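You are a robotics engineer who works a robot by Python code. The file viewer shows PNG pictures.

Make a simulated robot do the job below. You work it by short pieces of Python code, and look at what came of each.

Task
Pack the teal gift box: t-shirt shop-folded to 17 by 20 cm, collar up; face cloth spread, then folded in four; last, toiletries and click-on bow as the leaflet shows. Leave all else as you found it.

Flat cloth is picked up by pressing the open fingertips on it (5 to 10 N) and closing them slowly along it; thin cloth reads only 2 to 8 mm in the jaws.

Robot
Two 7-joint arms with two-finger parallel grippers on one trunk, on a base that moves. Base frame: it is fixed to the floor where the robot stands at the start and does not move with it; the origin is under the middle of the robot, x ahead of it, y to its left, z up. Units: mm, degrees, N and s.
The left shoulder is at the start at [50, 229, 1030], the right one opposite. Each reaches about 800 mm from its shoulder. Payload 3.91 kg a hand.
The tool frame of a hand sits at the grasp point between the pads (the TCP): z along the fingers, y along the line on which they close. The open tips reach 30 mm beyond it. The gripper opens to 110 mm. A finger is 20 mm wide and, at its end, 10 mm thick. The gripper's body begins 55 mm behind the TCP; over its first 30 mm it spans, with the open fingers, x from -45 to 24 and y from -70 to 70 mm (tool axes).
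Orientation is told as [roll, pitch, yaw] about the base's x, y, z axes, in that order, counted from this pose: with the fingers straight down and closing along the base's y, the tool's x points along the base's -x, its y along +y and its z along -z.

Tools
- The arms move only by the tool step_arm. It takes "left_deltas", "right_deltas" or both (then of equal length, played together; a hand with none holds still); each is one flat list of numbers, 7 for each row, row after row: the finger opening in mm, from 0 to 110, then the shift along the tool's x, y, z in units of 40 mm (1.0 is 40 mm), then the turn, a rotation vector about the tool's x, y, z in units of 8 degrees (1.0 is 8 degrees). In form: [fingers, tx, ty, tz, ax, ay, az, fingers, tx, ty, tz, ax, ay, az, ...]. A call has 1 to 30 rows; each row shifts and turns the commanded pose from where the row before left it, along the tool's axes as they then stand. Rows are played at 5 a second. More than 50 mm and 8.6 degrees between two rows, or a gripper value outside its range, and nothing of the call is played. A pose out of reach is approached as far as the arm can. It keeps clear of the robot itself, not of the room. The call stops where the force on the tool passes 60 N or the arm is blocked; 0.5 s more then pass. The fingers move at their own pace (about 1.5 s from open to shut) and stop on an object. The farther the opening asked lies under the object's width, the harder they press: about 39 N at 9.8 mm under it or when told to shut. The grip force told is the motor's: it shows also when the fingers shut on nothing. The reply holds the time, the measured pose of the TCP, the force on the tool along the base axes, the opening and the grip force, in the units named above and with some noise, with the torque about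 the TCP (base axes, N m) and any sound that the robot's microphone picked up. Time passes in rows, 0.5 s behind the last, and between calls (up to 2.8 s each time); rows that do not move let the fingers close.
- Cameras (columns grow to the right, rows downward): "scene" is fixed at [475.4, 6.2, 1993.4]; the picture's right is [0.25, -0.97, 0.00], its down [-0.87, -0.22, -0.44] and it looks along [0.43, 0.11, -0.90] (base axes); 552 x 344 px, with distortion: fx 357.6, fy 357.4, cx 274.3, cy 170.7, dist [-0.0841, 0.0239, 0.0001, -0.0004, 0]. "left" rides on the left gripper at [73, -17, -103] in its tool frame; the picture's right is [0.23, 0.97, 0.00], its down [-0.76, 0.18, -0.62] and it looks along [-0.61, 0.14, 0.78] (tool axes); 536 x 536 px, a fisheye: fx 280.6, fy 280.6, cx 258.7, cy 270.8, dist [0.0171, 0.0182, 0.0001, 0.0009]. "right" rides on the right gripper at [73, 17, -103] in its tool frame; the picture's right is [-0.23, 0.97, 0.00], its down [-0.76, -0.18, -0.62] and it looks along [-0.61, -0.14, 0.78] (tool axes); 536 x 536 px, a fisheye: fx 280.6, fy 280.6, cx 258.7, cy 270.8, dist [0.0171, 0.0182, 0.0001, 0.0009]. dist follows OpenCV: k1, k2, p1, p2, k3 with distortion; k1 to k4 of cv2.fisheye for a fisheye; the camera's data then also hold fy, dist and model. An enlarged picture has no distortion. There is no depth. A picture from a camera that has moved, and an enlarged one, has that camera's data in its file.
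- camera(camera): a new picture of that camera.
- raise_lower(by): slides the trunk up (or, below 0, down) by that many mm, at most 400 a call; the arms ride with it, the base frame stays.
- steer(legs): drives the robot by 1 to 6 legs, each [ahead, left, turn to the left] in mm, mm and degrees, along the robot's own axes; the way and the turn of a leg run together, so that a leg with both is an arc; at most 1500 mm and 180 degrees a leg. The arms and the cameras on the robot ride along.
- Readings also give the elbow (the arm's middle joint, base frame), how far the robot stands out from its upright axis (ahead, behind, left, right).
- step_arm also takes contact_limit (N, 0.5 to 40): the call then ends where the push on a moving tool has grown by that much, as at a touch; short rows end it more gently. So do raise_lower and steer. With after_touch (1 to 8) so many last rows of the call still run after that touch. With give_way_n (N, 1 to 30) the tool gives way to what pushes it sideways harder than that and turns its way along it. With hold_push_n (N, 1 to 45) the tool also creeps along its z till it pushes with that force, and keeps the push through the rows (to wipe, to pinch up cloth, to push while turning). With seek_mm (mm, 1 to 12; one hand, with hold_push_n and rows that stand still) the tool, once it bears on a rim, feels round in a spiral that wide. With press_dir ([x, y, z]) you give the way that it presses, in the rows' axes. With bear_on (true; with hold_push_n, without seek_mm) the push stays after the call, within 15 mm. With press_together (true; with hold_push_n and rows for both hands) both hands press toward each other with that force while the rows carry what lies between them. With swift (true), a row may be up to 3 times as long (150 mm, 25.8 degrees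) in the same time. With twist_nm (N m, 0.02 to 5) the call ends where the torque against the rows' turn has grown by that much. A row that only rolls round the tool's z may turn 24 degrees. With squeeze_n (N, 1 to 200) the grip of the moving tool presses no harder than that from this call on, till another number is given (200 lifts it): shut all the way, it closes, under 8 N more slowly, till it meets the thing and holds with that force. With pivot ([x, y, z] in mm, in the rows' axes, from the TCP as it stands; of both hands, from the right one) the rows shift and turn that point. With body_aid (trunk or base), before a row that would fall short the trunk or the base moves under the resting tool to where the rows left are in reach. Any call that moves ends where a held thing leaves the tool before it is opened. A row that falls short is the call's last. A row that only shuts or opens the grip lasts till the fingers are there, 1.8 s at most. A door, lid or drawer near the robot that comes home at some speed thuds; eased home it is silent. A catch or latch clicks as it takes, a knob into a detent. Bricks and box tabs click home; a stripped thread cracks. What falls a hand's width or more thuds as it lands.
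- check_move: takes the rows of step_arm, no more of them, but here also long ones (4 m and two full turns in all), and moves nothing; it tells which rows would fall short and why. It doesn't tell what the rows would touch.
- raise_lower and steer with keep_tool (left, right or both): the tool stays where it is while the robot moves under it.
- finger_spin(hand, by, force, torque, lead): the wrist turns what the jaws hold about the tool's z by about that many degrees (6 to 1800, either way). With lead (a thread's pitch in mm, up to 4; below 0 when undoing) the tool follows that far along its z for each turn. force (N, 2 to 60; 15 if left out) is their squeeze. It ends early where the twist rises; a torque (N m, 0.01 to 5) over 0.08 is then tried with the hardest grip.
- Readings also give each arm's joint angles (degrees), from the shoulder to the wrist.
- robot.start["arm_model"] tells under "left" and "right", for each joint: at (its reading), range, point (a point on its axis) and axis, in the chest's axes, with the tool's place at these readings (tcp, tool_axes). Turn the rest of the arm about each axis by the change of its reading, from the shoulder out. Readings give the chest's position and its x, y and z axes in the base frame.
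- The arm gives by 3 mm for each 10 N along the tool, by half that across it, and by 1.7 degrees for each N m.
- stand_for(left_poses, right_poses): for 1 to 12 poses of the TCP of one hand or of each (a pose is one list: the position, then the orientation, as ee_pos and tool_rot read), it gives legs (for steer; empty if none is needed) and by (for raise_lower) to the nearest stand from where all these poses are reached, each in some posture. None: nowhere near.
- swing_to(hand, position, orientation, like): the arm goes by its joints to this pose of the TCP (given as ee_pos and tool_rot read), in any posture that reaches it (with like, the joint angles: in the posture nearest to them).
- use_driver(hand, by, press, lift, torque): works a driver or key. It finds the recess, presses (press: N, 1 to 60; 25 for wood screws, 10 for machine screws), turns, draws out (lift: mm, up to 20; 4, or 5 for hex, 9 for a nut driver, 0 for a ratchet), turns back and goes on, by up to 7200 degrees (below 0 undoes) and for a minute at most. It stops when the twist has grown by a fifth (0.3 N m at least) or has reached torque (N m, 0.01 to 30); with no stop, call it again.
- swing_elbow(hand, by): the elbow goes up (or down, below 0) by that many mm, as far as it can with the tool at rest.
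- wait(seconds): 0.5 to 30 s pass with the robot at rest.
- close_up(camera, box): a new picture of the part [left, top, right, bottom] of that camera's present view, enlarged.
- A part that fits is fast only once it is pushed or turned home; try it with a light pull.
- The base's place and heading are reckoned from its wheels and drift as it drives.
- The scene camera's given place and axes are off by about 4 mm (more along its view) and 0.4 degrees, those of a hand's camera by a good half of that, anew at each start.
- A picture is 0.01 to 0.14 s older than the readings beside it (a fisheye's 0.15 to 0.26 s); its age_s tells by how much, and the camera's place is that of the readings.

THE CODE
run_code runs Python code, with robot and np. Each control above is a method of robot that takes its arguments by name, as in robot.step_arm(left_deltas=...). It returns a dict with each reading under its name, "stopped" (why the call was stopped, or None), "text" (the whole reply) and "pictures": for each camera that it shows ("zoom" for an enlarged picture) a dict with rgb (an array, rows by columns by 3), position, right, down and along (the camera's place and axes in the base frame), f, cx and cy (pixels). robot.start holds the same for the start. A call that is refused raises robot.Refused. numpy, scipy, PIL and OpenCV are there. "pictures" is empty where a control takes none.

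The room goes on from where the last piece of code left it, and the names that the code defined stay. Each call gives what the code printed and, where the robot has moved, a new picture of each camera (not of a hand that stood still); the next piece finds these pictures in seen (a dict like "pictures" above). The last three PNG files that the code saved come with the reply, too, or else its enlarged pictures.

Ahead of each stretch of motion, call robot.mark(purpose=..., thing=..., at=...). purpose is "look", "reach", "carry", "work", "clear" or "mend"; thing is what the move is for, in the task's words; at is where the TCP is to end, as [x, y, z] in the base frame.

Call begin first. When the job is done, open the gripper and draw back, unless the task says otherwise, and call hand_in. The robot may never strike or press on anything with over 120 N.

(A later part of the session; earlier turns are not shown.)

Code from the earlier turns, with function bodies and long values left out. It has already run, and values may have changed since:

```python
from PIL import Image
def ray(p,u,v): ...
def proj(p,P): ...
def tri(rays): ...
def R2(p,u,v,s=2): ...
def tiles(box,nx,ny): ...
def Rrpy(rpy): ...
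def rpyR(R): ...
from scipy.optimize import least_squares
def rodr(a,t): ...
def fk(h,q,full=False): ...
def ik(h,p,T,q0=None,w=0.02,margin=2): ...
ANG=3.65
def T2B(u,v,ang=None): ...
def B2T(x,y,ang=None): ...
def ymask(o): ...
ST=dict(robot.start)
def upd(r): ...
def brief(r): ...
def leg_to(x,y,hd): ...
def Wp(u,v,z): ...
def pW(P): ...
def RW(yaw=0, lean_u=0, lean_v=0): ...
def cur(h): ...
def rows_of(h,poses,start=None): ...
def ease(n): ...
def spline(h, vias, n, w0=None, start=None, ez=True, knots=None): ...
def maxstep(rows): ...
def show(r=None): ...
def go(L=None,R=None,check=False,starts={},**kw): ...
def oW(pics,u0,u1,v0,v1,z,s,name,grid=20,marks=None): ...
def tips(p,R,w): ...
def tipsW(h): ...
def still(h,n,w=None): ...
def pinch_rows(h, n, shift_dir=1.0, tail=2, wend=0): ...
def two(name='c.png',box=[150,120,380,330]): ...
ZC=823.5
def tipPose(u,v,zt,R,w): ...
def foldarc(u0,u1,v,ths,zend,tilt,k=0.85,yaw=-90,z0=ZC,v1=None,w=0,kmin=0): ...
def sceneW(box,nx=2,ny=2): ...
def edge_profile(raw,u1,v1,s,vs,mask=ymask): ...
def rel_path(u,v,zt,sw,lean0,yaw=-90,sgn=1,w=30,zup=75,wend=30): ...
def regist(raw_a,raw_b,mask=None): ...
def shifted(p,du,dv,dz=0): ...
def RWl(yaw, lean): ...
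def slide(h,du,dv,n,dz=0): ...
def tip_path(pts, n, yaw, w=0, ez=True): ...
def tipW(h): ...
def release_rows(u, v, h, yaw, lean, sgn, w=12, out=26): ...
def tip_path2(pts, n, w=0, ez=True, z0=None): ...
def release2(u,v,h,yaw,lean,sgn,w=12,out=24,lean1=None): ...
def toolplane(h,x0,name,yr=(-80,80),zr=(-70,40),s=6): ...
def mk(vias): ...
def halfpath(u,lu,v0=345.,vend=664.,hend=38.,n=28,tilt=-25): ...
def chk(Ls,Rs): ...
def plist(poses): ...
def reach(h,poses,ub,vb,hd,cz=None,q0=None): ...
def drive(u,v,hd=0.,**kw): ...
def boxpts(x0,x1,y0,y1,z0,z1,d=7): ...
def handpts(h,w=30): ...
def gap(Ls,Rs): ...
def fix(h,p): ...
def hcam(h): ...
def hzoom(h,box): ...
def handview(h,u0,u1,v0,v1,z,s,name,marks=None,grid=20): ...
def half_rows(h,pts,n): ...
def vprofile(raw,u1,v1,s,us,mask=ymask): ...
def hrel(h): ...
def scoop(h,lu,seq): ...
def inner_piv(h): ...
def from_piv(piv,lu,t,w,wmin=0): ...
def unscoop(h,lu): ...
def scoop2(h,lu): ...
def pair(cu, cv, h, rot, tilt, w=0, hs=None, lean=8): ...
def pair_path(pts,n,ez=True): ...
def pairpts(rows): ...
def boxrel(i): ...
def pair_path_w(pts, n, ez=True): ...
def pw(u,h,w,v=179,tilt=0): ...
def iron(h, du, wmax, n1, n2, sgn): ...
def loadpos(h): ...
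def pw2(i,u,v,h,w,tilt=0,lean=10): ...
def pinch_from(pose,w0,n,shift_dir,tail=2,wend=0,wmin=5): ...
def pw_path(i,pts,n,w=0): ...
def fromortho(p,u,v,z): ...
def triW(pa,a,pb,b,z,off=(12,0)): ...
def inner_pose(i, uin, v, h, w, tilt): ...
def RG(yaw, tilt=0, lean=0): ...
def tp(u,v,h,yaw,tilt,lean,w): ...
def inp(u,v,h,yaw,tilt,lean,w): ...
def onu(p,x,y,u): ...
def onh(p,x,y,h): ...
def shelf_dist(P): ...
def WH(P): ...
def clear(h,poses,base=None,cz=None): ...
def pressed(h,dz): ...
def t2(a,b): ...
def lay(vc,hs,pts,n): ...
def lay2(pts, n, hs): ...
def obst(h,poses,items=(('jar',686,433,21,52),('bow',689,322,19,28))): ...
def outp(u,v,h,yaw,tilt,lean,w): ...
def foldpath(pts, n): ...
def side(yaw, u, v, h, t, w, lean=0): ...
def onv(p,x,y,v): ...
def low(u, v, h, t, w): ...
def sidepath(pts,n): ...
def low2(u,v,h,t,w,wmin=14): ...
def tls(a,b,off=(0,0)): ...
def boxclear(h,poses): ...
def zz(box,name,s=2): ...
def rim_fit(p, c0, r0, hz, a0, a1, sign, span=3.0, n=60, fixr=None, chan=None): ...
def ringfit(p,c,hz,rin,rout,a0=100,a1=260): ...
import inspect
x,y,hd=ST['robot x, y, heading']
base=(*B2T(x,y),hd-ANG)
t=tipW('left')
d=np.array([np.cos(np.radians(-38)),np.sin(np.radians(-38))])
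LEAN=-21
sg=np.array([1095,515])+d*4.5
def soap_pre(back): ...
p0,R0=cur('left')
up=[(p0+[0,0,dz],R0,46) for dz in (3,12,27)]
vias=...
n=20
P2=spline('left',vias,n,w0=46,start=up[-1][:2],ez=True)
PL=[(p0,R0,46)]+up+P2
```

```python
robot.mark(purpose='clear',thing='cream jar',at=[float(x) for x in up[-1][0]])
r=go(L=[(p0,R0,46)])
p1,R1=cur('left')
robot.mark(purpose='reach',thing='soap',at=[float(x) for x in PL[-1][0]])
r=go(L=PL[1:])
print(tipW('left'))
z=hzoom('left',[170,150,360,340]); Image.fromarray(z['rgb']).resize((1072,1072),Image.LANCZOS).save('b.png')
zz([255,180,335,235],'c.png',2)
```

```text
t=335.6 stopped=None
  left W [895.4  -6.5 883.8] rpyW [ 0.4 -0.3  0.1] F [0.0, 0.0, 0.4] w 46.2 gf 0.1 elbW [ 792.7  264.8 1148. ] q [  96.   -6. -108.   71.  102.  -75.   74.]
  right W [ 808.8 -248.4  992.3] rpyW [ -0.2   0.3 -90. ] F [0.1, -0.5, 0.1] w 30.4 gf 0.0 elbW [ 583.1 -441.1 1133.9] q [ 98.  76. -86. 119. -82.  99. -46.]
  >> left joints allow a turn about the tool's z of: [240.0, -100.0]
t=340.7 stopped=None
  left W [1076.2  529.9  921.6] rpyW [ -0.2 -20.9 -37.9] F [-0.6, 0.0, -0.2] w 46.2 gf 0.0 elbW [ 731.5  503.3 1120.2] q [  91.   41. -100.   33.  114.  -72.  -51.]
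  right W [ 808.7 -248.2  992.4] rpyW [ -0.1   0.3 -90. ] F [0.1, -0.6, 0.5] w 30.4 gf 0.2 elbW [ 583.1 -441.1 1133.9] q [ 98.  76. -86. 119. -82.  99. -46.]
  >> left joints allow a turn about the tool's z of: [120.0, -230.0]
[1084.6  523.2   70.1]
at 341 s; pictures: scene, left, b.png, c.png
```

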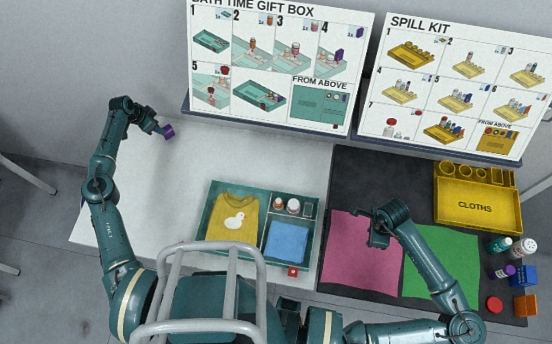

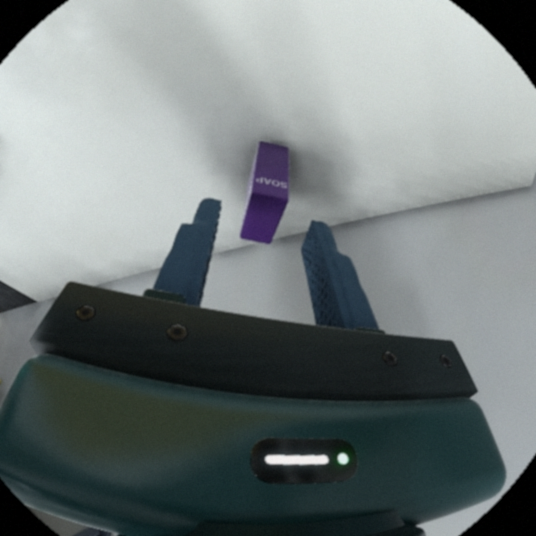

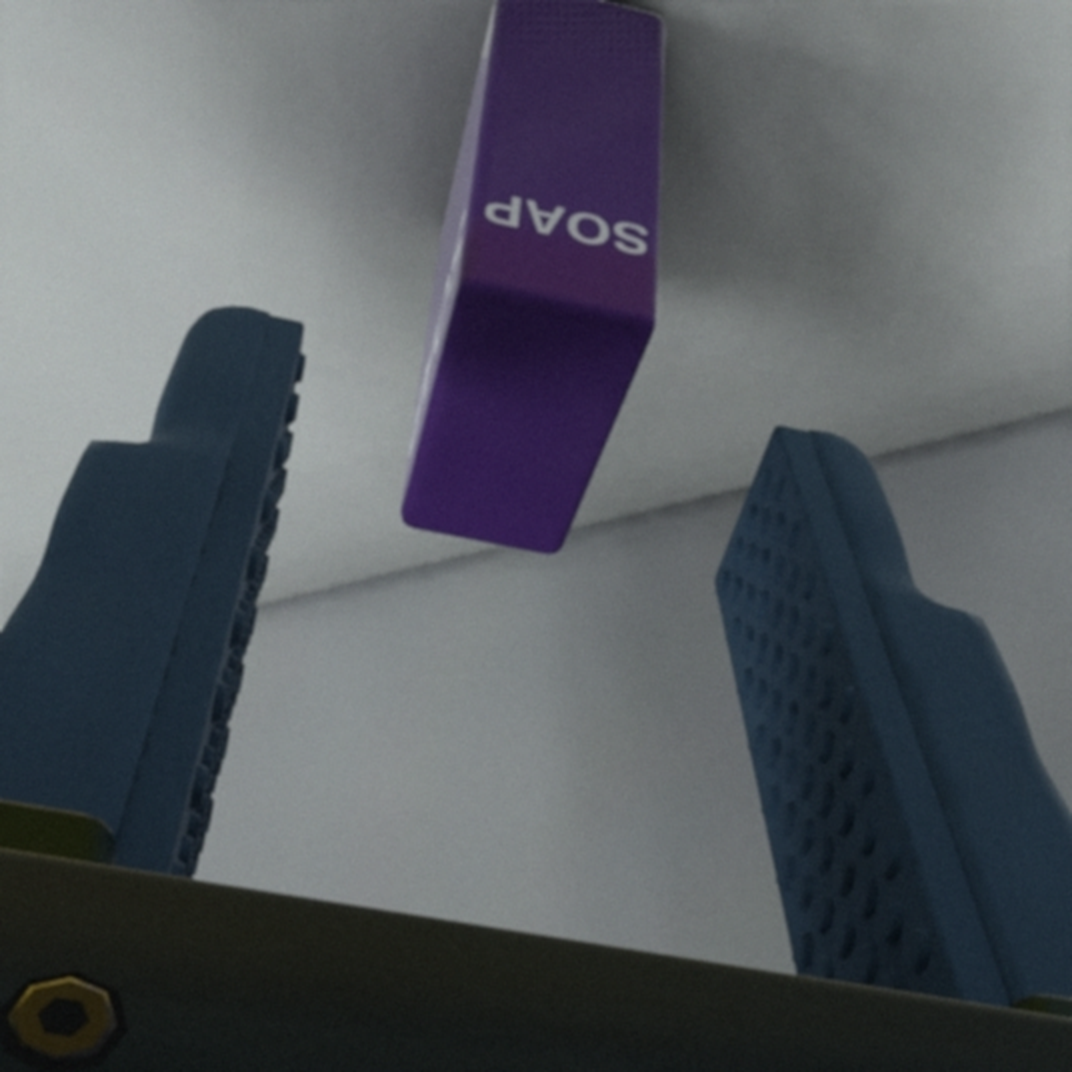

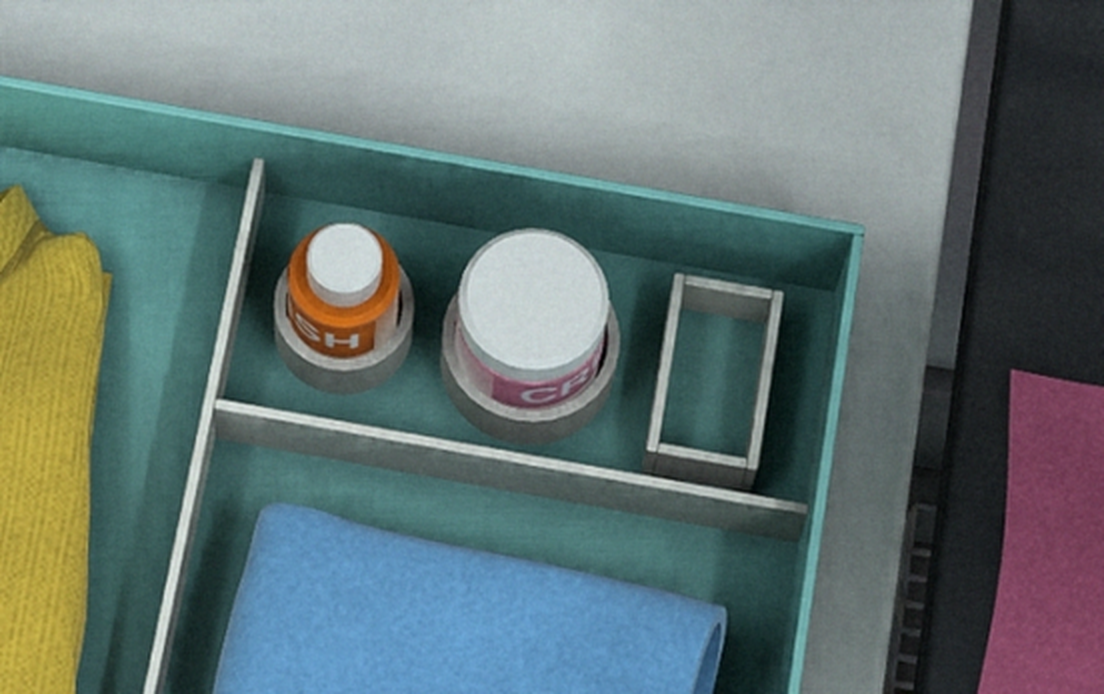

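```python
zs=hzoom('left',[205,130,325,250]); print(zs['rgb'].shape); Image.fromarray(zs['rgb']).resize((1072,1072),Image.LANCZOS).save('b.png')
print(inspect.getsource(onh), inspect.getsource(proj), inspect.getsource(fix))
```

```text
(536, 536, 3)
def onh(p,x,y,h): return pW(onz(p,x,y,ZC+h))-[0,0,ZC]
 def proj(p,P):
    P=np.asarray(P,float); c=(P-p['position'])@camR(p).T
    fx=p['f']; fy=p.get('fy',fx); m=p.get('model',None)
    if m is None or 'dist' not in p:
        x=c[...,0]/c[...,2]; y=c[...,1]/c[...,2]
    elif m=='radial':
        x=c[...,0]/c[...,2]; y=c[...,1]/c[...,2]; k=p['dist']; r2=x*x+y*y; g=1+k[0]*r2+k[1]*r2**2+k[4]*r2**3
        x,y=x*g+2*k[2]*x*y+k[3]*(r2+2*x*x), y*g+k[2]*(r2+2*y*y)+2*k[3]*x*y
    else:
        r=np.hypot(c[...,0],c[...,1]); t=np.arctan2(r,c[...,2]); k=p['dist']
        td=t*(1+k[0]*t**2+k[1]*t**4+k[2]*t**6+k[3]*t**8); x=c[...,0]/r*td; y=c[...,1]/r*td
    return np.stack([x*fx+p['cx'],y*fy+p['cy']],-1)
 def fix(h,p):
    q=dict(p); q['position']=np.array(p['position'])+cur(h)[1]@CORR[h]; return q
at 341 s; pictures: b.png
```

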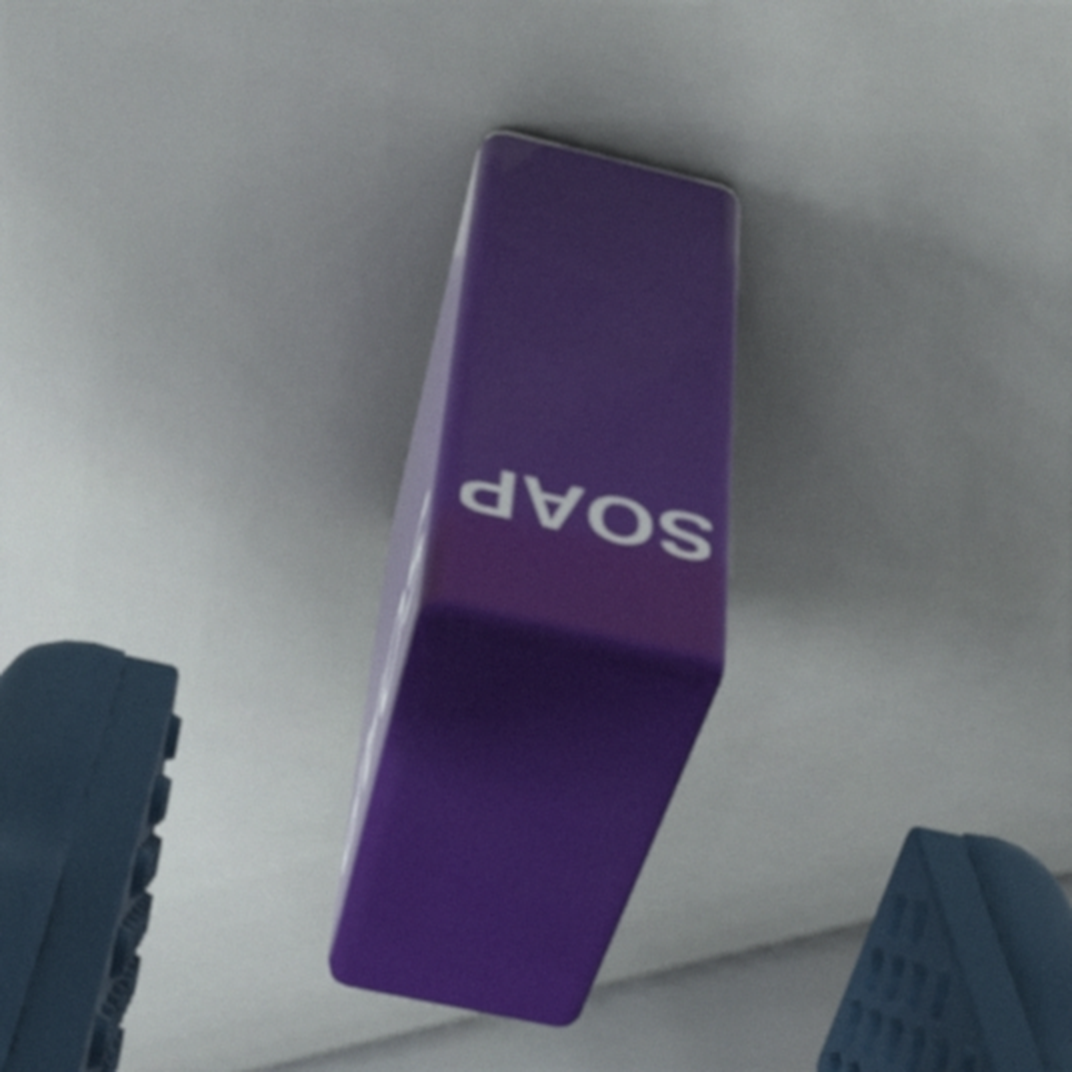

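```python
obs=np.array([(484,127),(740,186),(422,600),(724,668),(325,979),(575,1028)])/2-0.25
def soapc(x):
    u,v,yaw,L,Wd,Ht,h0=x; a=np.radians(yaw); dd=np.array([np.cos(a),np.sin(a)]); nn=np.array([-dd[1],dd[0]])
    out=[]
    for sl,sw,hh in [(-1,-1,0),(-1,1,0),(-1,-1,1),(-1,1,1),(1,-1,1),(1,1,1)]:
        q=np.array([u,v])+dd*sl*L/2+nn*sw*Wd/2; out.append(Wp(q[0],q[1],ZC+h0+hh*Ht))
    return np.array(out)
for h0 in (-2.5,0,2,4):
    s=least_squares(lambda x:(proj(zs,soapc([*x,h0]))-obs).ravel(),[1095,515,-38,43.5,20.5,54.5]); print(h0,np.round(s.x,1),np.round(np.abs(s.fun).max(),1))
    p_,R_=cur('left'); c=Wp(s.x[0],s.x[1],ZC+h0+s.x[5]*0.8); print('  in tool',np.round(R_.T@(c-p_),1))
# finger tip corners in the same picture
p_,R_=cur('left')
for q in [(10,-23.1,30),(10,23.1,30),(-10,23.1,30)]: print(q,np.round(proj(zs,p_+R_@np.array(q))*2))
```

```text
-2.5 [1099.2  514.6  -37.3   44.5   21.8   55. ] 1.4
  in tool [-5.5  2.4 62.6]
0 [1097.5  515.6  -37.3   43.8   21.5   54.2] 1.4
  in tool [-4.4  2.  60.2]
2 [1096.1  516.3  -37.3   43.3   21.3   53.6] 1.4
  in tool [-3.5  1.8 58.3]
4 [1094.8  517.1  -37.3   42.8   21.    52.9] 1.4
  in tool [-2.6  1.5 56.4]
(10, -23.1, 30) [191. 661.]
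(10, 23.1, 30) [881. 811.]
(-10, 23.1, 30) [ 787. 1055.]
at 341 s; pictures: none, as the robot has not moved
```

```python
YS=-37.3; d=np.array([np.cos(np.radians(YS)),np.sin(np.radians(YS))])
sg=np.array([1097.0,515.9])+d*4.5
G=tp(sg[0],sg[1],28.5,YS,0,LEAN,38)
P=spline('left',[G],5)
print(clear('left',P))
robot.mark(purpose='reach',thing='soap',at=[float(x) for x in G[0]])
r=go(L=P)
print(tipW('left'))
r=go(L=still('left',1,0),squeeze_n=20)
zs=hzoom('left',[195,155,345,305]); Image.fromarray(zs['rgb']).resize((1072,1072),Image.LANCZOS).save('b.png')
print(tipW('left'))
```

```text
(np.float64(0.0), [185, 183, 182, 179, 178])
t=342.3 stopped=None
  left W [1092.   519.7  879.8] rpyW [ -0.3 -21.  -37.4] F [-1.0, -0.7, 0.0] w 38.3 gf 0.0 elbW [ 756.3  463.7 1092.1] q [ 85.  32. -97.  18. 116. -71. -57.]
  right W [ 808.8 -248.3  992.2] rpyW [ -0.2   0.3 -90. ] F [0.2, -0.7, 0.3] w 30.4 gf 0.0 elbW [ 583.1 -441.1 1133.9] q [ 98.  76. -86. 119. -82.  99. -46.]
  >> left joints allow a turn about the tool's z of: [110.0, -230.0]
[1100.5  513.1   28.3]
t=343.6 stopped=None
  left W [1091.9  519.6  879.7] rpyW [ -0.3 -21.  -37.4] F [-0.7, -0.6, 0.3] w 21.4 gf 18.8 elbW [ 756.3  463.7 1092.1] q [ 85.  32. -97.  18. 116. -71. -57.]
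  right W [ 808.8 -248.3  992.3] rpyW [ -0.2   0.3 -90. ] F [0.1, -0.6, 0.1] w 30.4 gf 0.1 elbW [ 583.1 -441.1 1133.9] q [ 98.  76. -86. 119. -82.  99. -46.]
  >> left joints allow a turn about the tool's z of: [110.0, -230.0]
[1100.3  513.    28.2]
at 344 s; pictures: scene, left, b.png
```

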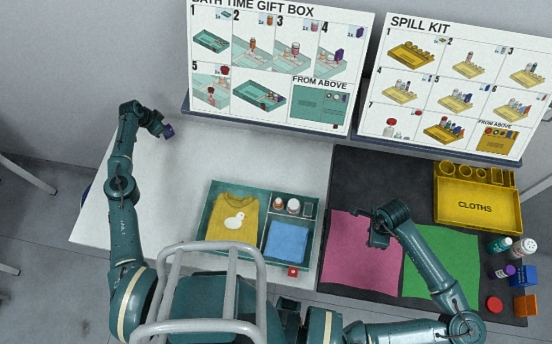

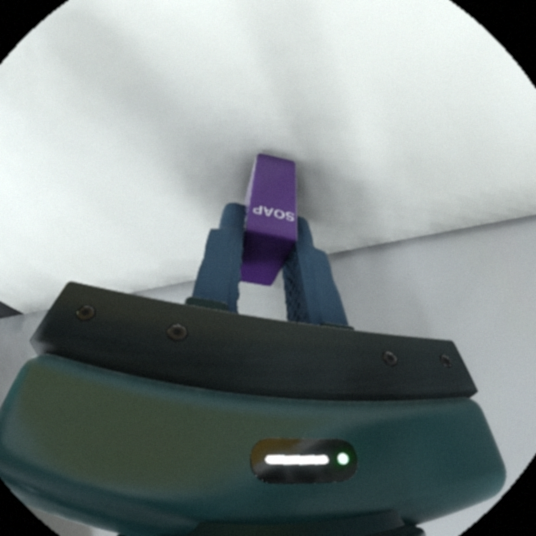

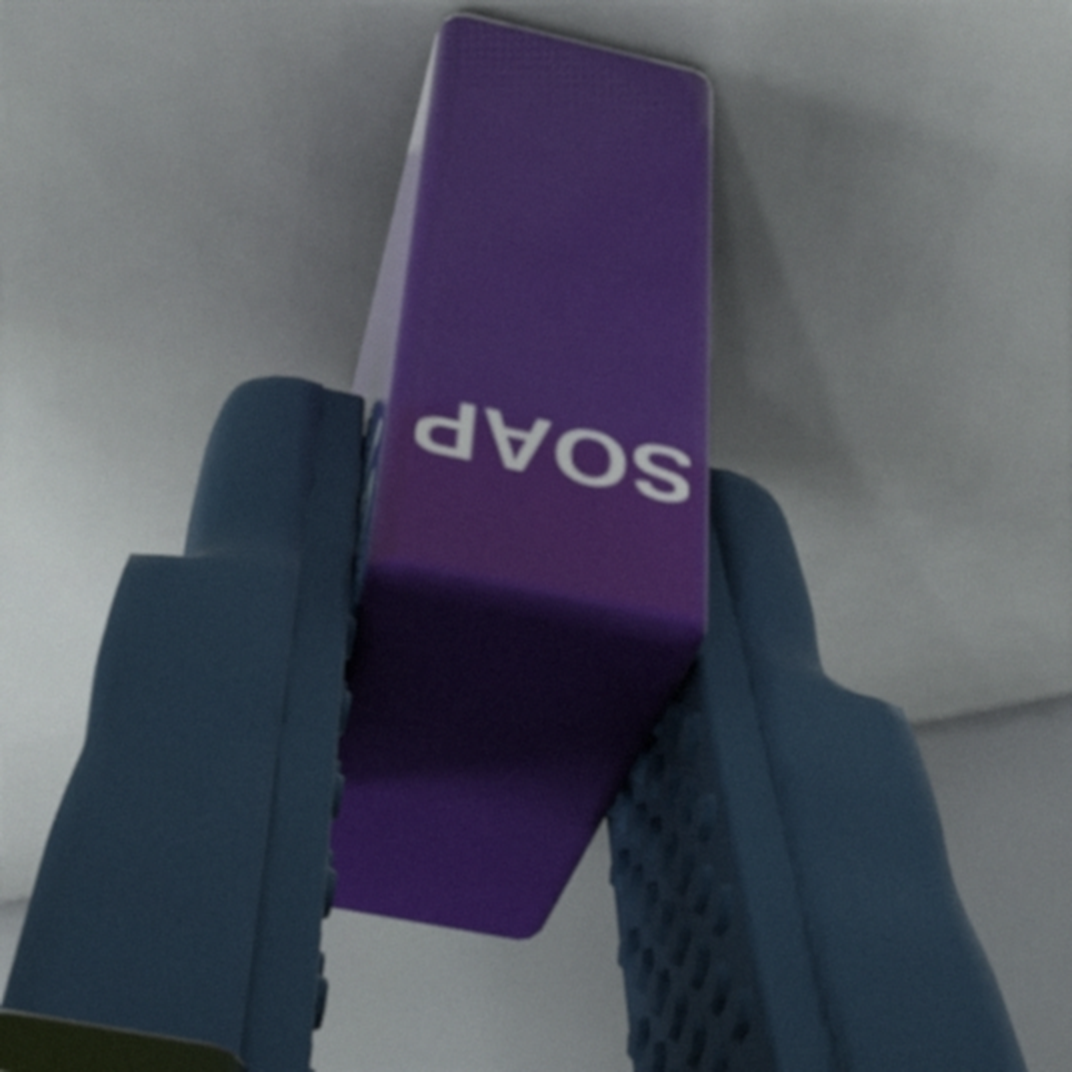

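```python
obs=np.array([(443,10),(715,72),(371,556),(706,632),(538,942)])/2-0.25; idx=[0,1,2,3,5]
p_,R_=cur('left'); t=tipW('left')
for h0 in (-2.5,0,2):
    s=least_squares(lambda x:(proj(zs,soapc([*x,h0])[idx])-obs).ravel(),[1097,515,-38,43.5,21.5,54.5]); print(h0,np.round(s.x,1),np.round(np.abs(s.fun).max(),1))
    off=s.x[:2]-t[:2]; print('  centre from tips along,across',np.round([off@d,off@np.array([-d[1],d[0]])],1))
```

```text
-2.5 [1100.2  514.2  -36.7   45.8   22.2   55.5] 2.3
  centre from tips along,across [-0.9  0.8]
0 [1098.2  515.2  -36.7   45.    21.7   54.4] 2.3
  centre from tips along,across [-3.1  0.5]
2 [1096.6  516.1  -36.7   44.3   21.4   53.6] 2.3
  centre from tips along,across [-4.8  0.2]
at 344 s; pictures: none, as the robot has not moved
```

```python
t=tipW('left')
vias=[tp(t[0]-2,t[1],52,YS,0,LEAN,0),tp(1075,485,92,-34,0,LEAN,0),tp(965,270,112,-18,0,LEAN,0),tp(903,10,113,-2,0,LEAN,0),tp(898.5,-50,100,0,0,LEAN,0),tp(898.3,-58,78,0,0,LEAN,0),tp(898.3,-58,60,0,0,LEAN,0)]
PL=spline('left',vias,26)
print(clear('left',PL)); print([np.round(WH(p+R[:,2]*30)).tolist() for p,R,w in PL])
print(gap(PL,still('right',len(PL))))
go(L=PL,check=True);
```

```text
(np.float64(0.0), [176, 175, 172, 162, 145, 124, 99, 72, 48, 32, 33, 44, 55, 65, 76, 85, 93, 100, 105, 109, 111, 114, 117, 122, 129, 134])
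[[1100.0, 513.0, 40.0], [1098.0, 513.0, 54.0], [1092.0, 507.0, 71.0], [1081.0, 493.0, 88.0], [1070.0, 477.0, 94.0], [1057.0, 458.0, 98.0], [1043.0, 435.0, 102.0], [1027.0, 408.0, 105.0], [1011.0, 379.0, 108.0], [996.0, 347.0, 110.0], [981.0, 313.0, 111.0], [968.0, 280.0, 112.0], [958.0, 247.0, 112.0], [947.0, 213.0, 112.0], [937.0, 180.0, 113.0], [928.0, 146.0, 113.0], [920.0, 114.0, 113.0], [913.0, 82.0, 113.0], [908.0, 52.0, 113.0], [904.0, 24.0, 113.0], [902.0, -3.0, 112.0], [900.0, -30.0, 108.0], [899.0, -48.0, 101.0], [898.0, -57.0, 87.0], [898.0, -58.0, 71.0], [898.0, -58.0, 60.0]]
[661. 658. 647. 628. 608. 584. 557. 526. 491. 455. 418. 381. 345. 309.
 273. 238. 203. 171. 139. 110.  83.  60.  45.  35.  33.  34.]
{'left_deltas': array([36.9,  2.3])}
every row is in reach
at 344 s; pictures: scene
```

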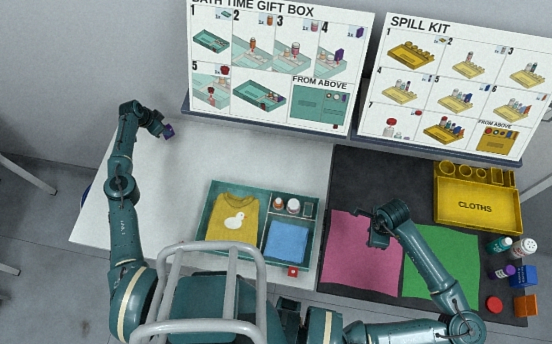

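```python
print(ST['stands out'])
def pose6(P):
    p,R,w=P
    return [float(x) for x in p]+[float(x) for x in rpy_of(R)]
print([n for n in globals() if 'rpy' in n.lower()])
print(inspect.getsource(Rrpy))
for ub in (438,400,370,340):
  for yaw in (0,-30,-60,-90):
    a=[tp(688,322,h,yaw,0,0,50) for h in (90,10)]; b=[tp(673,-44,h,yaw,0,0,30) for h in (100,55)]
    ea,Qa=reach('left',a,ub,86,0.3); eb,Qb=reach('left',b,ub,86,0.3)
    pr,Rr=cur('right'); pr2=pr+(Wp(ub,86,0)-Wp(438.4,86,0))
    print(ub,yaw,round(ea,1),np.round(Qa[-1]),round(eb,1),np.round(Qb[-1]),gap(b,[(pr2,Rr,30)]*2))
```

```text
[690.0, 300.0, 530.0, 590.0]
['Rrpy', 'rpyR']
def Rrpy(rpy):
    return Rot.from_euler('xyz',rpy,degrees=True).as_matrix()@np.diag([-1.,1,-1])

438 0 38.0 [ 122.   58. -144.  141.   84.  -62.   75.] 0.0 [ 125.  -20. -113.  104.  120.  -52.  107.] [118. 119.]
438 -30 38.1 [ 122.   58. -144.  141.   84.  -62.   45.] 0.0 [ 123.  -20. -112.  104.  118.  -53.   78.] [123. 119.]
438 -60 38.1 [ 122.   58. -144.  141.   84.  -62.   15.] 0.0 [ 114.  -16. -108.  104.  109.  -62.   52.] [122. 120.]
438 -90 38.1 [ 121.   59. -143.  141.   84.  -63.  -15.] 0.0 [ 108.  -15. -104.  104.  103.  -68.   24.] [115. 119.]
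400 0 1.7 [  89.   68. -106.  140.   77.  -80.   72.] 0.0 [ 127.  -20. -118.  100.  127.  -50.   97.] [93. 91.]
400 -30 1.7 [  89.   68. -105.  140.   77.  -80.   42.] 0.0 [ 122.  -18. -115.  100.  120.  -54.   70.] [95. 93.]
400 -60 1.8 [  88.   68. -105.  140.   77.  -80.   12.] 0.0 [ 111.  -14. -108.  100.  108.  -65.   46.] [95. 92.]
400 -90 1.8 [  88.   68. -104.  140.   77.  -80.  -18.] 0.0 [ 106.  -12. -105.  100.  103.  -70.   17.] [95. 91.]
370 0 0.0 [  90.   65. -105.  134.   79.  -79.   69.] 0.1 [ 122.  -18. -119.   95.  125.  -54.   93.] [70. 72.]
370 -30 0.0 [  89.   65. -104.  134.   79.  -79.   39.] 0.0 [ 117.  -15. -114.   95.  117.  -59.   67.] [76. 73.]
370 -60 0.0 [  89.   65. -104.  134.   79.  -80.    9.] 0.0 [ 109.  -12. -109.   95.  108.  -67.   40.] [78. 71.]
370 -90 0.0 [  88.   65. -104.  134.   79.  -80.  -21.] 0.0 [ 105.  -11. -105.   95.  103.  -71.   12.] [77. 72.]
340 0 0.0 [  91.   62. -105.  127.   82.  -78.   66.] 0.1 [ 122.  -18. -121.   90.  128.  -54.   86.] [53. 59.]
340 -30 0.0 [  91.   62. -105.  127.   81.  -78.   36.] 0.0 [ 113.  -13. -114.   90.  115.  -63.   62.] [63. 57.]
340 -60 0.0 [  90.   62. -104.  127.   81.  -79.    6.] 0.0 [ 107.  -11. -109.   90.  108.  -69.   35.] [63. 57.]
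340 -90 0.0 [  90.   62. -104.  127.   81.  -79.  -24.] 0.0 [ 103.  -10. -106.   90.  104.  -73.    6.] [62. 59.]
at 344 s; pictures: none, as the robot has not moved
```

```python
robot.mark(purpose='carry',thing='soap to its holder',at=[float(x) for x in PL[-1][0]])
r=go(L=PL)
print(tipW('left'))
zs=hzoom('left',[195,115,345,265]); Image.fromarray(zs['rgb']).resize((1072,1072),Image.LANCZOS).save('b.png')
zz([255,180,335,235],'c.png',2)
```

```text
t=349.2 stopped=None
  left W [888.9 -59.4 910. ] rpyW [ -0.1 -21.5  -0.1] F [-0.4, 0.1, -0.1] w 21.4 gf 18.9 elbW [ 778.8  224.9 1178. ] q [ 103.  -13. -110.   78.   85.  -71.   93.]
  right W [ 808.8 -248.4  992.3] rpyW [ -0.2   0.3 -90. ] F [0.2, -0.7, 0.3] w 30.4 gf 0.0 elbW [ 583.1 -441.1 1133.9] q [ 98.  76. -87. 119. -82.  99. -46.]
  >> left joints allow a turn about the tool's z of: [260.0, -80.0]
[899.9 -59.5  58.6]
at 349 s; pictures: scene, left, b.png, c.png
```

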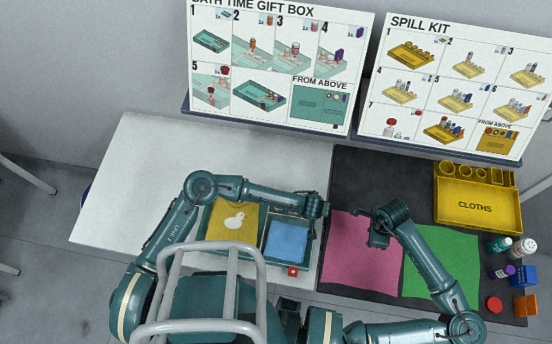

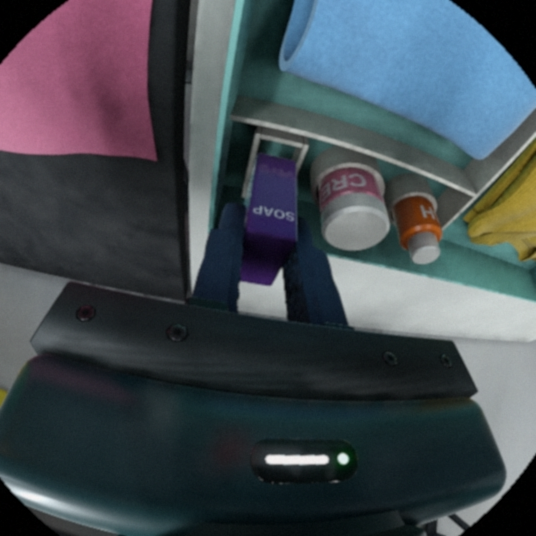

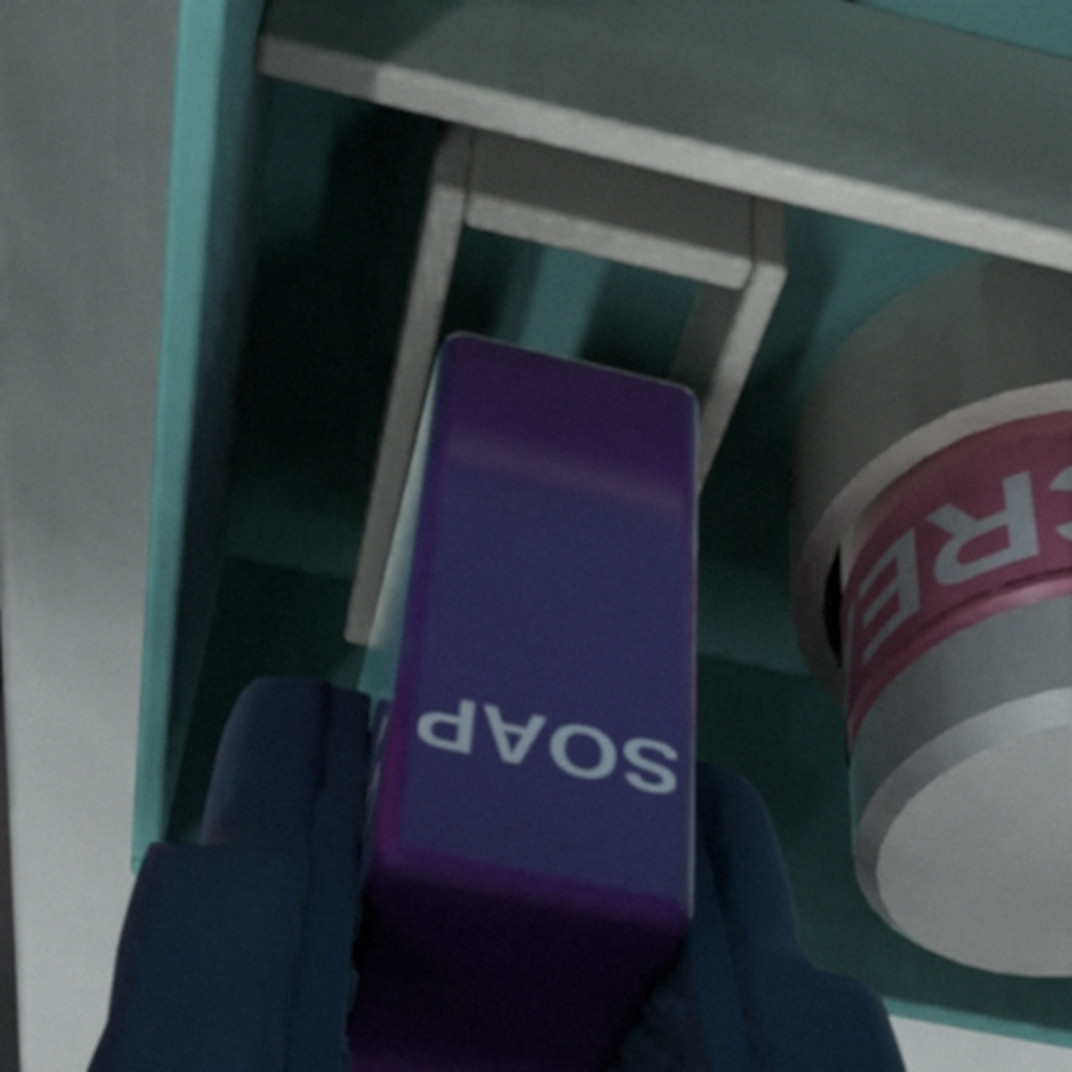

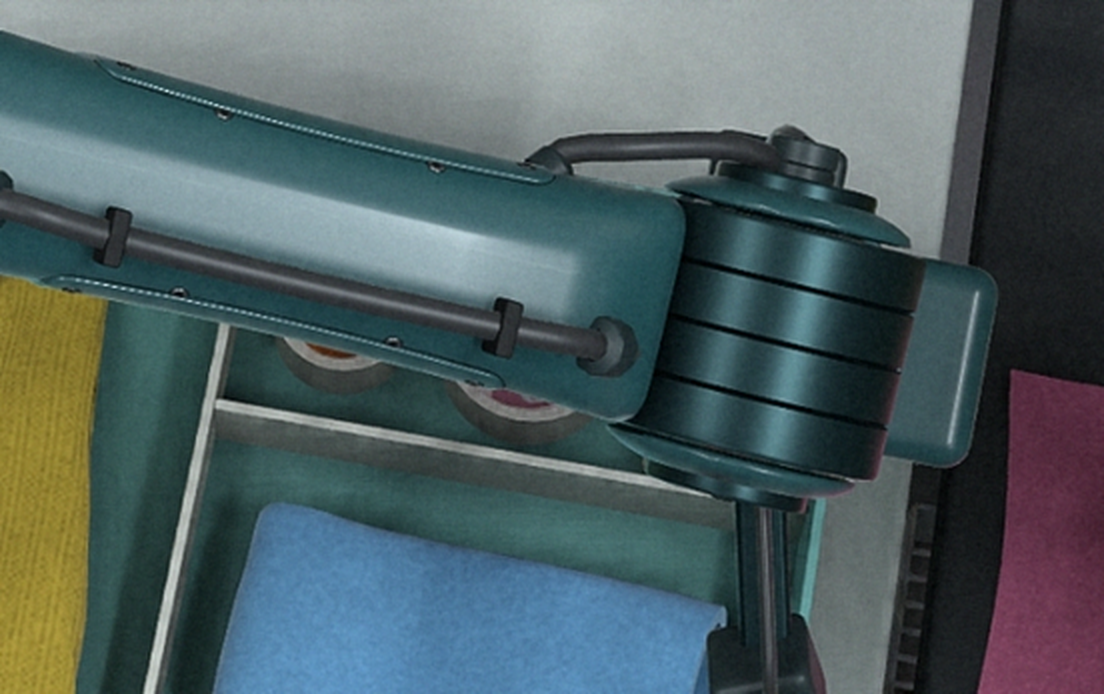

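```python
t=tipW('left')
obs=np.array([(444,329),(700,388),(380,852),(692,922)])/2-0.25; idx=[0,1,2,3]
for Wd in (21.5,22.0):
    s=least_squares(lambda x:(proj(zs,soapc([x[0],x[1],x[2],45,Wd,x[3],x[4]])[idx])-obs).ravel(),[897,-58,0,55,30]); print(Wd,np.round(s.x,1),np.round(np.abs(s.fun).max(),1),'near edge u',round(s.x[0]-22.5,1))
pts=dict(onl=(432,180),onr=(787,268),inl=(465,224),inr=(743,290),ofl=(344,640))
for hz in (17,19,21,23,25):
    q={k:onh(zs,v[0]/2-.25,v[1]/2-.25,hz)[:2] for k,v in pts.items()}
    print(hz,{k:np.round(v,1).tolist() for k,v in q.items()},'in w',round(np.linalg.norm(q['inl']-q['inr']),1),'out w',round(np.linalg.norm(q['onl']-q['onr']),1),'out L',round(np.linalg.norm(q['onl']-q['ofl']),1))
print(pW(zs['position'])-[0,0,ZC])
# scene camera scale for the holder's outer size
```

```text
21.5 [897.  -59.2  -0.2  54.4  30.9] 2.0 near edge u 874.5
22.0 [899.  -58.8  -0.2  55.6  28. ] 2.0 near edge u 876.5
17 {'onl': [871.4, -73.1], 'onr': [871.0, -42.1], 'inl': [874.4, -69.6], 'inr': [873.9, -45.0], 'ofl': [925.0, -71.9]} in w 24.7 out w 31.0 out L 53.6
19 {'onl': [870.1, -73.2], 'onr': [869.7, -42.6], 'inl': [873.1, -69.8], 'inr': [872.6, -45.4], 'ofl': [923.0, -72.0]} in w 24.3 out w 30.6 out L 52.9
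21 {'onl': [868.9, -73.3], 'onr': [868.5, -43.1], 'inl': [871.8, -69.9], 'inr': [871.4, -45.9], 'ofl': [920.9, -72.1]} in w 24.0 out w 30.2 out L 52.1
23 {'onl': [867.6, -73.4], 'onr': [867.3, -43.6], 'inl': [870.6, -70.0], 'inr': [870.1, -46.4], 'ofl': [918.9, -72.2]} in w 23.6 out w 29.7 out L 51.3
25 {'onl': [866.4, -73.4], 'onr': [866.0, -44.2], 'inl': [869.3, -70.1], 'inr': [868.8, -46.9], 'ofl': [916.9, -72.3]} in w 23.3 out w 29.3 out L 50.5
[784.7 -78.1 156.4]
at 349 s; pictures: none, as the robot has not moved
```

```python
t=tipW('left'); uS,vS=t[0]-2.4,t[1]+1.2
P=[tp(uS+0.4,vS-0.2,57,0,0,-21.1,0)]+[tp(uS,vS,h,0,0,-21,0) for h in (54,51,48.5,46,42,38,35,32.5,30.5,28.5)]
robot.mark(purpose='carry',thing='soap into its holder',at=[float(x) for x in P[-3][0]])
r=go(L=P,contact_limit=3)
print(tipW('left'))
zs=hzoom('left',[195,115,345,265]); Image.fromarray(zs['rgb']).resize((1072,1072),Image.LANCZOS).save('b.png')
```

```text
t=350.7 stopped=stopped in row 5 (left hand): the force on the tool changed by as much as was asked; the commanded pose now lies on the row's line, as far along as the tool got
  left W [887.4 -58.1 902.9] rpyW [  0.3 -20.9   0.4] F [0.3, -0.3, 0.4] w 21.4 gf 18.6 elbW [ 778.8  223.9 1172.9] q [ 102.  -13. -110.   77.   85.  -71.   93.]
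  right W [ 808.8 -248.4  992.2] rpyW [ -0.2   0.3 -90. ] F [0.3, -0.7, 0.0] w 30.4 gf 0.2 elbW [ 583.1 -441.1 1133.9] q [ 98.  76. -87. 119. -82.  99. -46.]
  >> left joints allow a turn about the tool's z of: [260.0, -80.0] | stopped in row 5 (left hand): the force on the tool changed by as much as was asked; the commanded pose now lies on the row's line, as far along as the tool got
[898.1 -57.9  51.4]
at 351 s; pictures: scene, left, b.png
```

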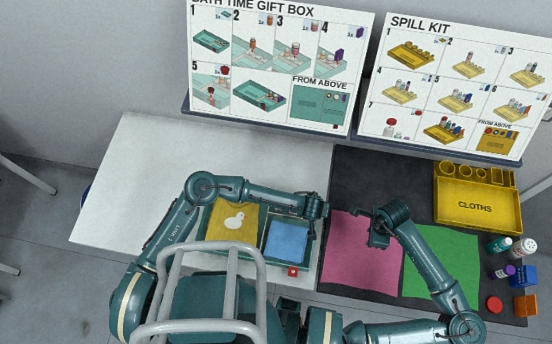

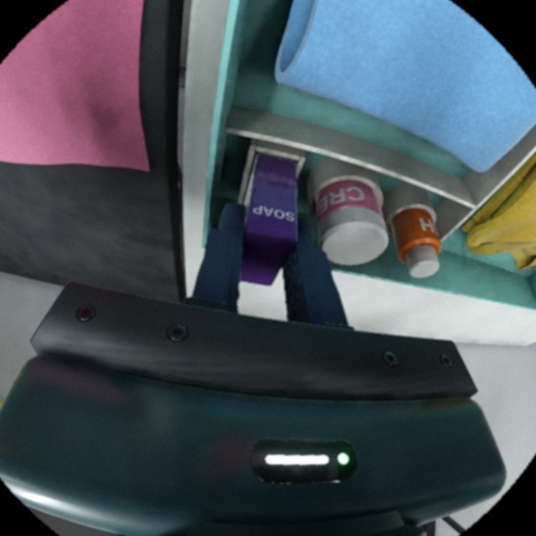

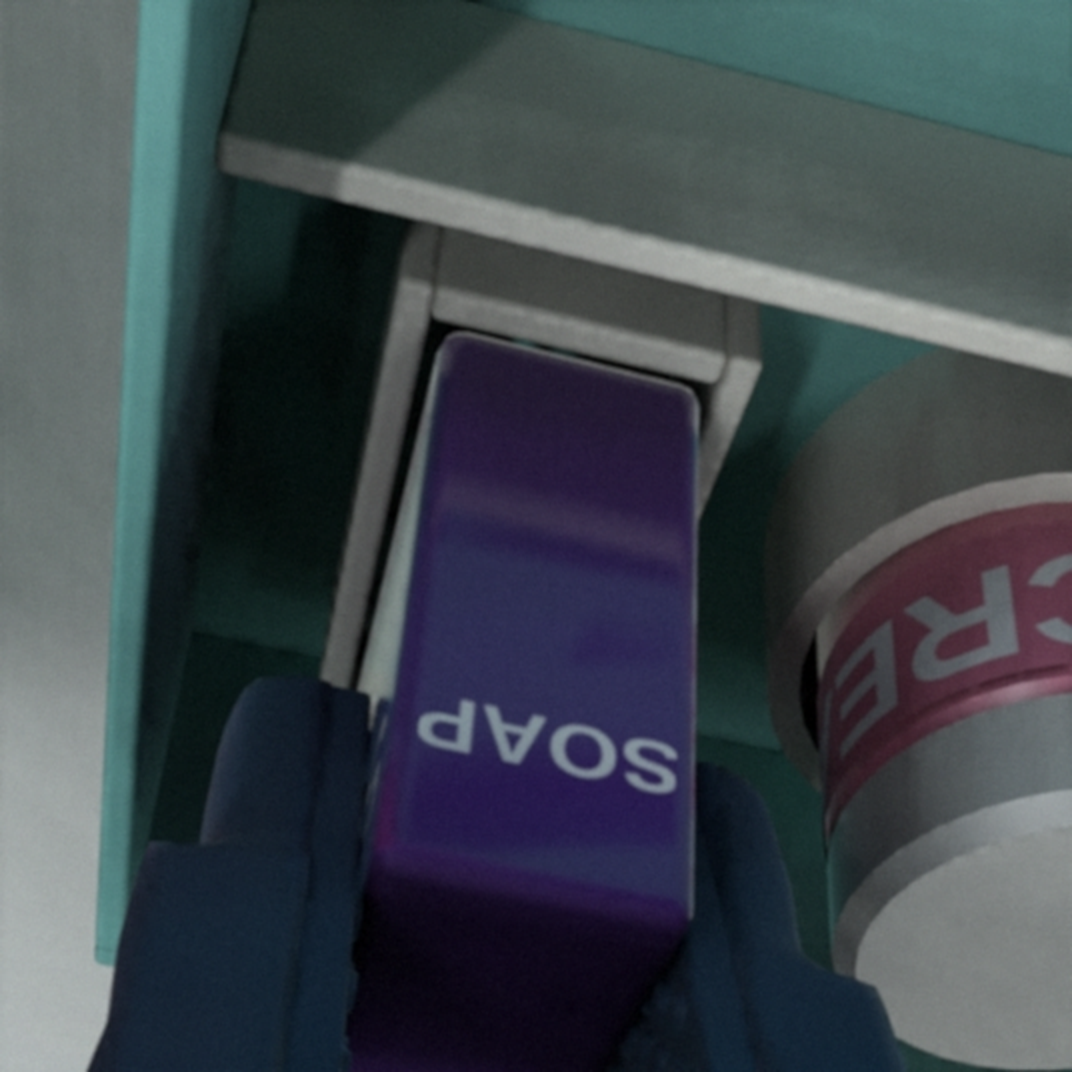

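```python
t=tipW('left')
obs=np.array([(444,329),(700,388),(380,852),(692,922)])/2-0.25; idx=[0,1,2,3]
s=least_squares(lambda x:(proj(zs,soapc([x[0],x[1],x[2],45,22,x[3],x[4]])[idx])-obs).ravel(),[897,-58,0,55,30]); print(np.round(s.x,1),'near edge u',round(s.x[0]-22.5,1))
pts=dict(onl=(398,275),onr=(762,361),inl=(433,319),inr=(717,384))
for hz in (s.x[4]-1,s.x[4],s.x[4]+1):
    q={k:onh(zs,v[0]/2-.25,v[1]/2-.25,hz)[:2] for k,v in pts.items()}
    print(round(hz,1),{k:np.round(v,1).tolist() for k,v in q.items()},'in w',round(np.linalg.norm(q['inl']-q['inr']),1),'out w',round(np.linalg.norm(q['onl']-q['onr']),1))
z2=hzoom('left',[240,140,320,220]); a=z2['rgb'].astype(float); a=255*(a/255)**0.6; Image.fromarray(a.astype(np.uint8)).resize((1072,1072),Image.LANCZOS).save('b.png')
```

```text
[897.4 -57.5  -0.   56.1  20.5] near edge u 874.9
19.5 {'onl': [872.0, -73.1], 'onr': [871.4, -42.0], 'inl': [875.1, -69.5], 'inr': [874.5, -44.8]} in w 24.7 out w 31.1
20.5 {'onl': [871.4, -73.2], 'onr': [870.7, -42.3], 'inl': [874.4, -69.6], 'inr': [873.8, -45.1]} in w 24.5 out w 30.9
21.5 {'onl': [870.7, -73.2], 'onr': [870.1, -42.6], 'inl': [873.8, -69.7], 'inr': [873.1, -45.3]} in w 24.3 out w 30.6
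at 351 s; pictures: b.png
```

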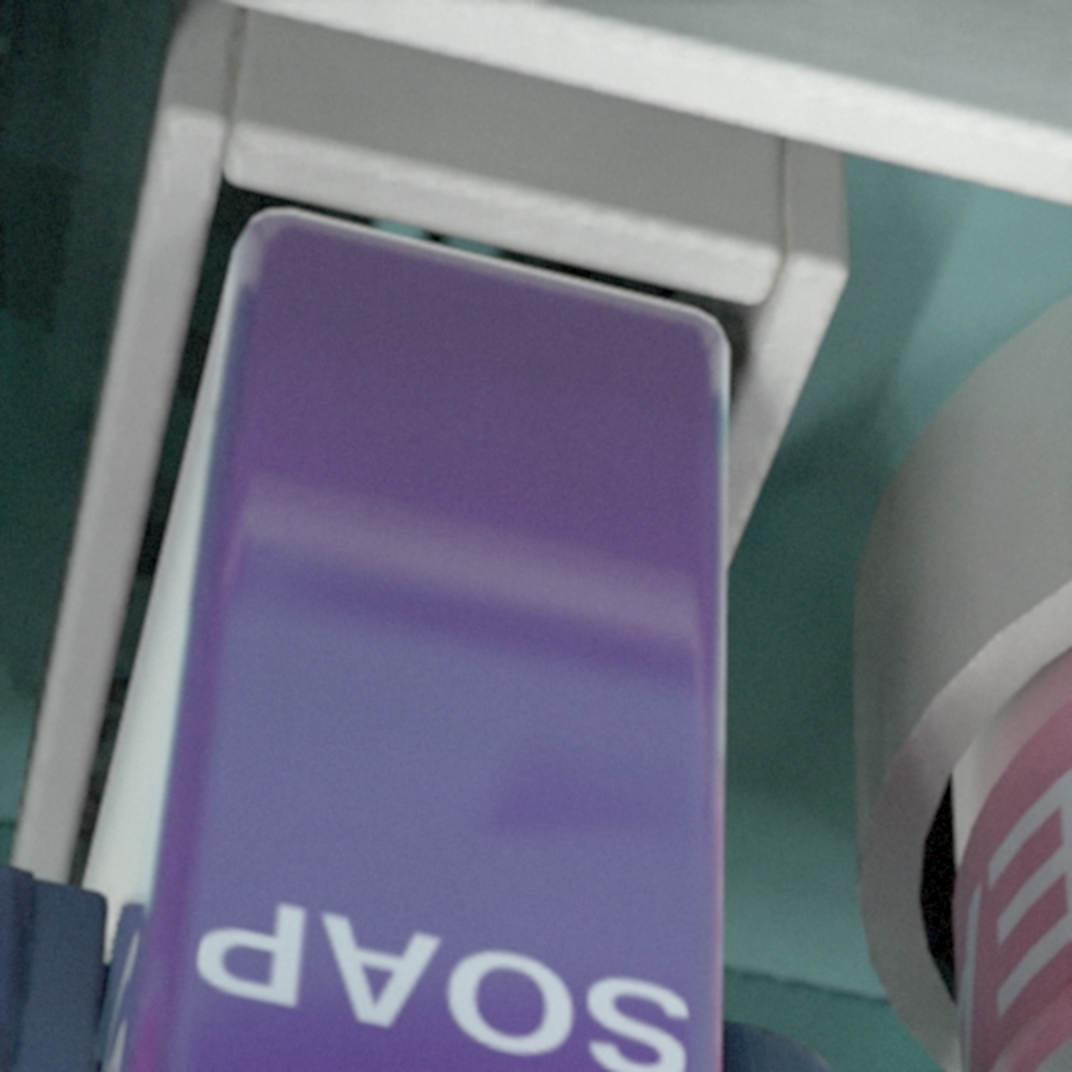

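```python
p0,R0=cur('left'); eu=Wp(1,0,0)-Wp(0,0,0)
P=[(p0+eu*1.3+[0,0,0.3],R0,0),(p0+eu*1.3+[0,0,-1],R0,0)]+[(p0+eu*1.3+[0,0,-dz],R0,0) for dz in (3,5.5,9,13,16.5,19,21,23)]
robot.mark(purpose='carry',thing='soap into its holder',at=[float(x) for x in P[-3][0]])
r=go(L=P,contact_limit=3)
print(tipW('left'),ST['left_moment'])
z2=hzoom('left',[230,130,330,230]); a=z2['rgb'].astype(float); a=255*(a/255)**0.6; Image.fromarray(a.astype(np.uint8)).resize((1072,1072),Image.LANCZOS).save('b.png')
```

```text
t=351.9 stopped=stopped in row 4 (left hand): the force on the tool changed by as much as was asked; the commanded pose now lies on the row's line, as far along as the tool got
  left W [888.4 -58.1 902.8] rpyW [  0.3 -20.8   0.4] F [-0.4, 0.1, -0.7] w 21.4 gf 18.9 elbW [ 779.8  223.8 1173.2] q [ 102.  -13. -110.   77.   85.  -71.   93.]
  right W [ 808.8 -248.4  992.2] rpyW [ -0.2   0.3 -90. ] F [0.1, -0.4, -0.1] w 30.4 gf 0.1 elbW [ 583.1 -441.1 1133.9] q [ 98.  76. -87. 119. -82.  99. -46.]
  >> left joints allow a turn about the tool's z of: [260.0, -80.0] | stopped in row 4 (left hand): the force on the tool changed by as much as was asked; the commanded pose now lies on the row's line, as far along as the tool got
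[899.1 -57.9  51.3] [-0.01, -0.06, -0.01]
at 352 s; pictures: scene, b.png
```

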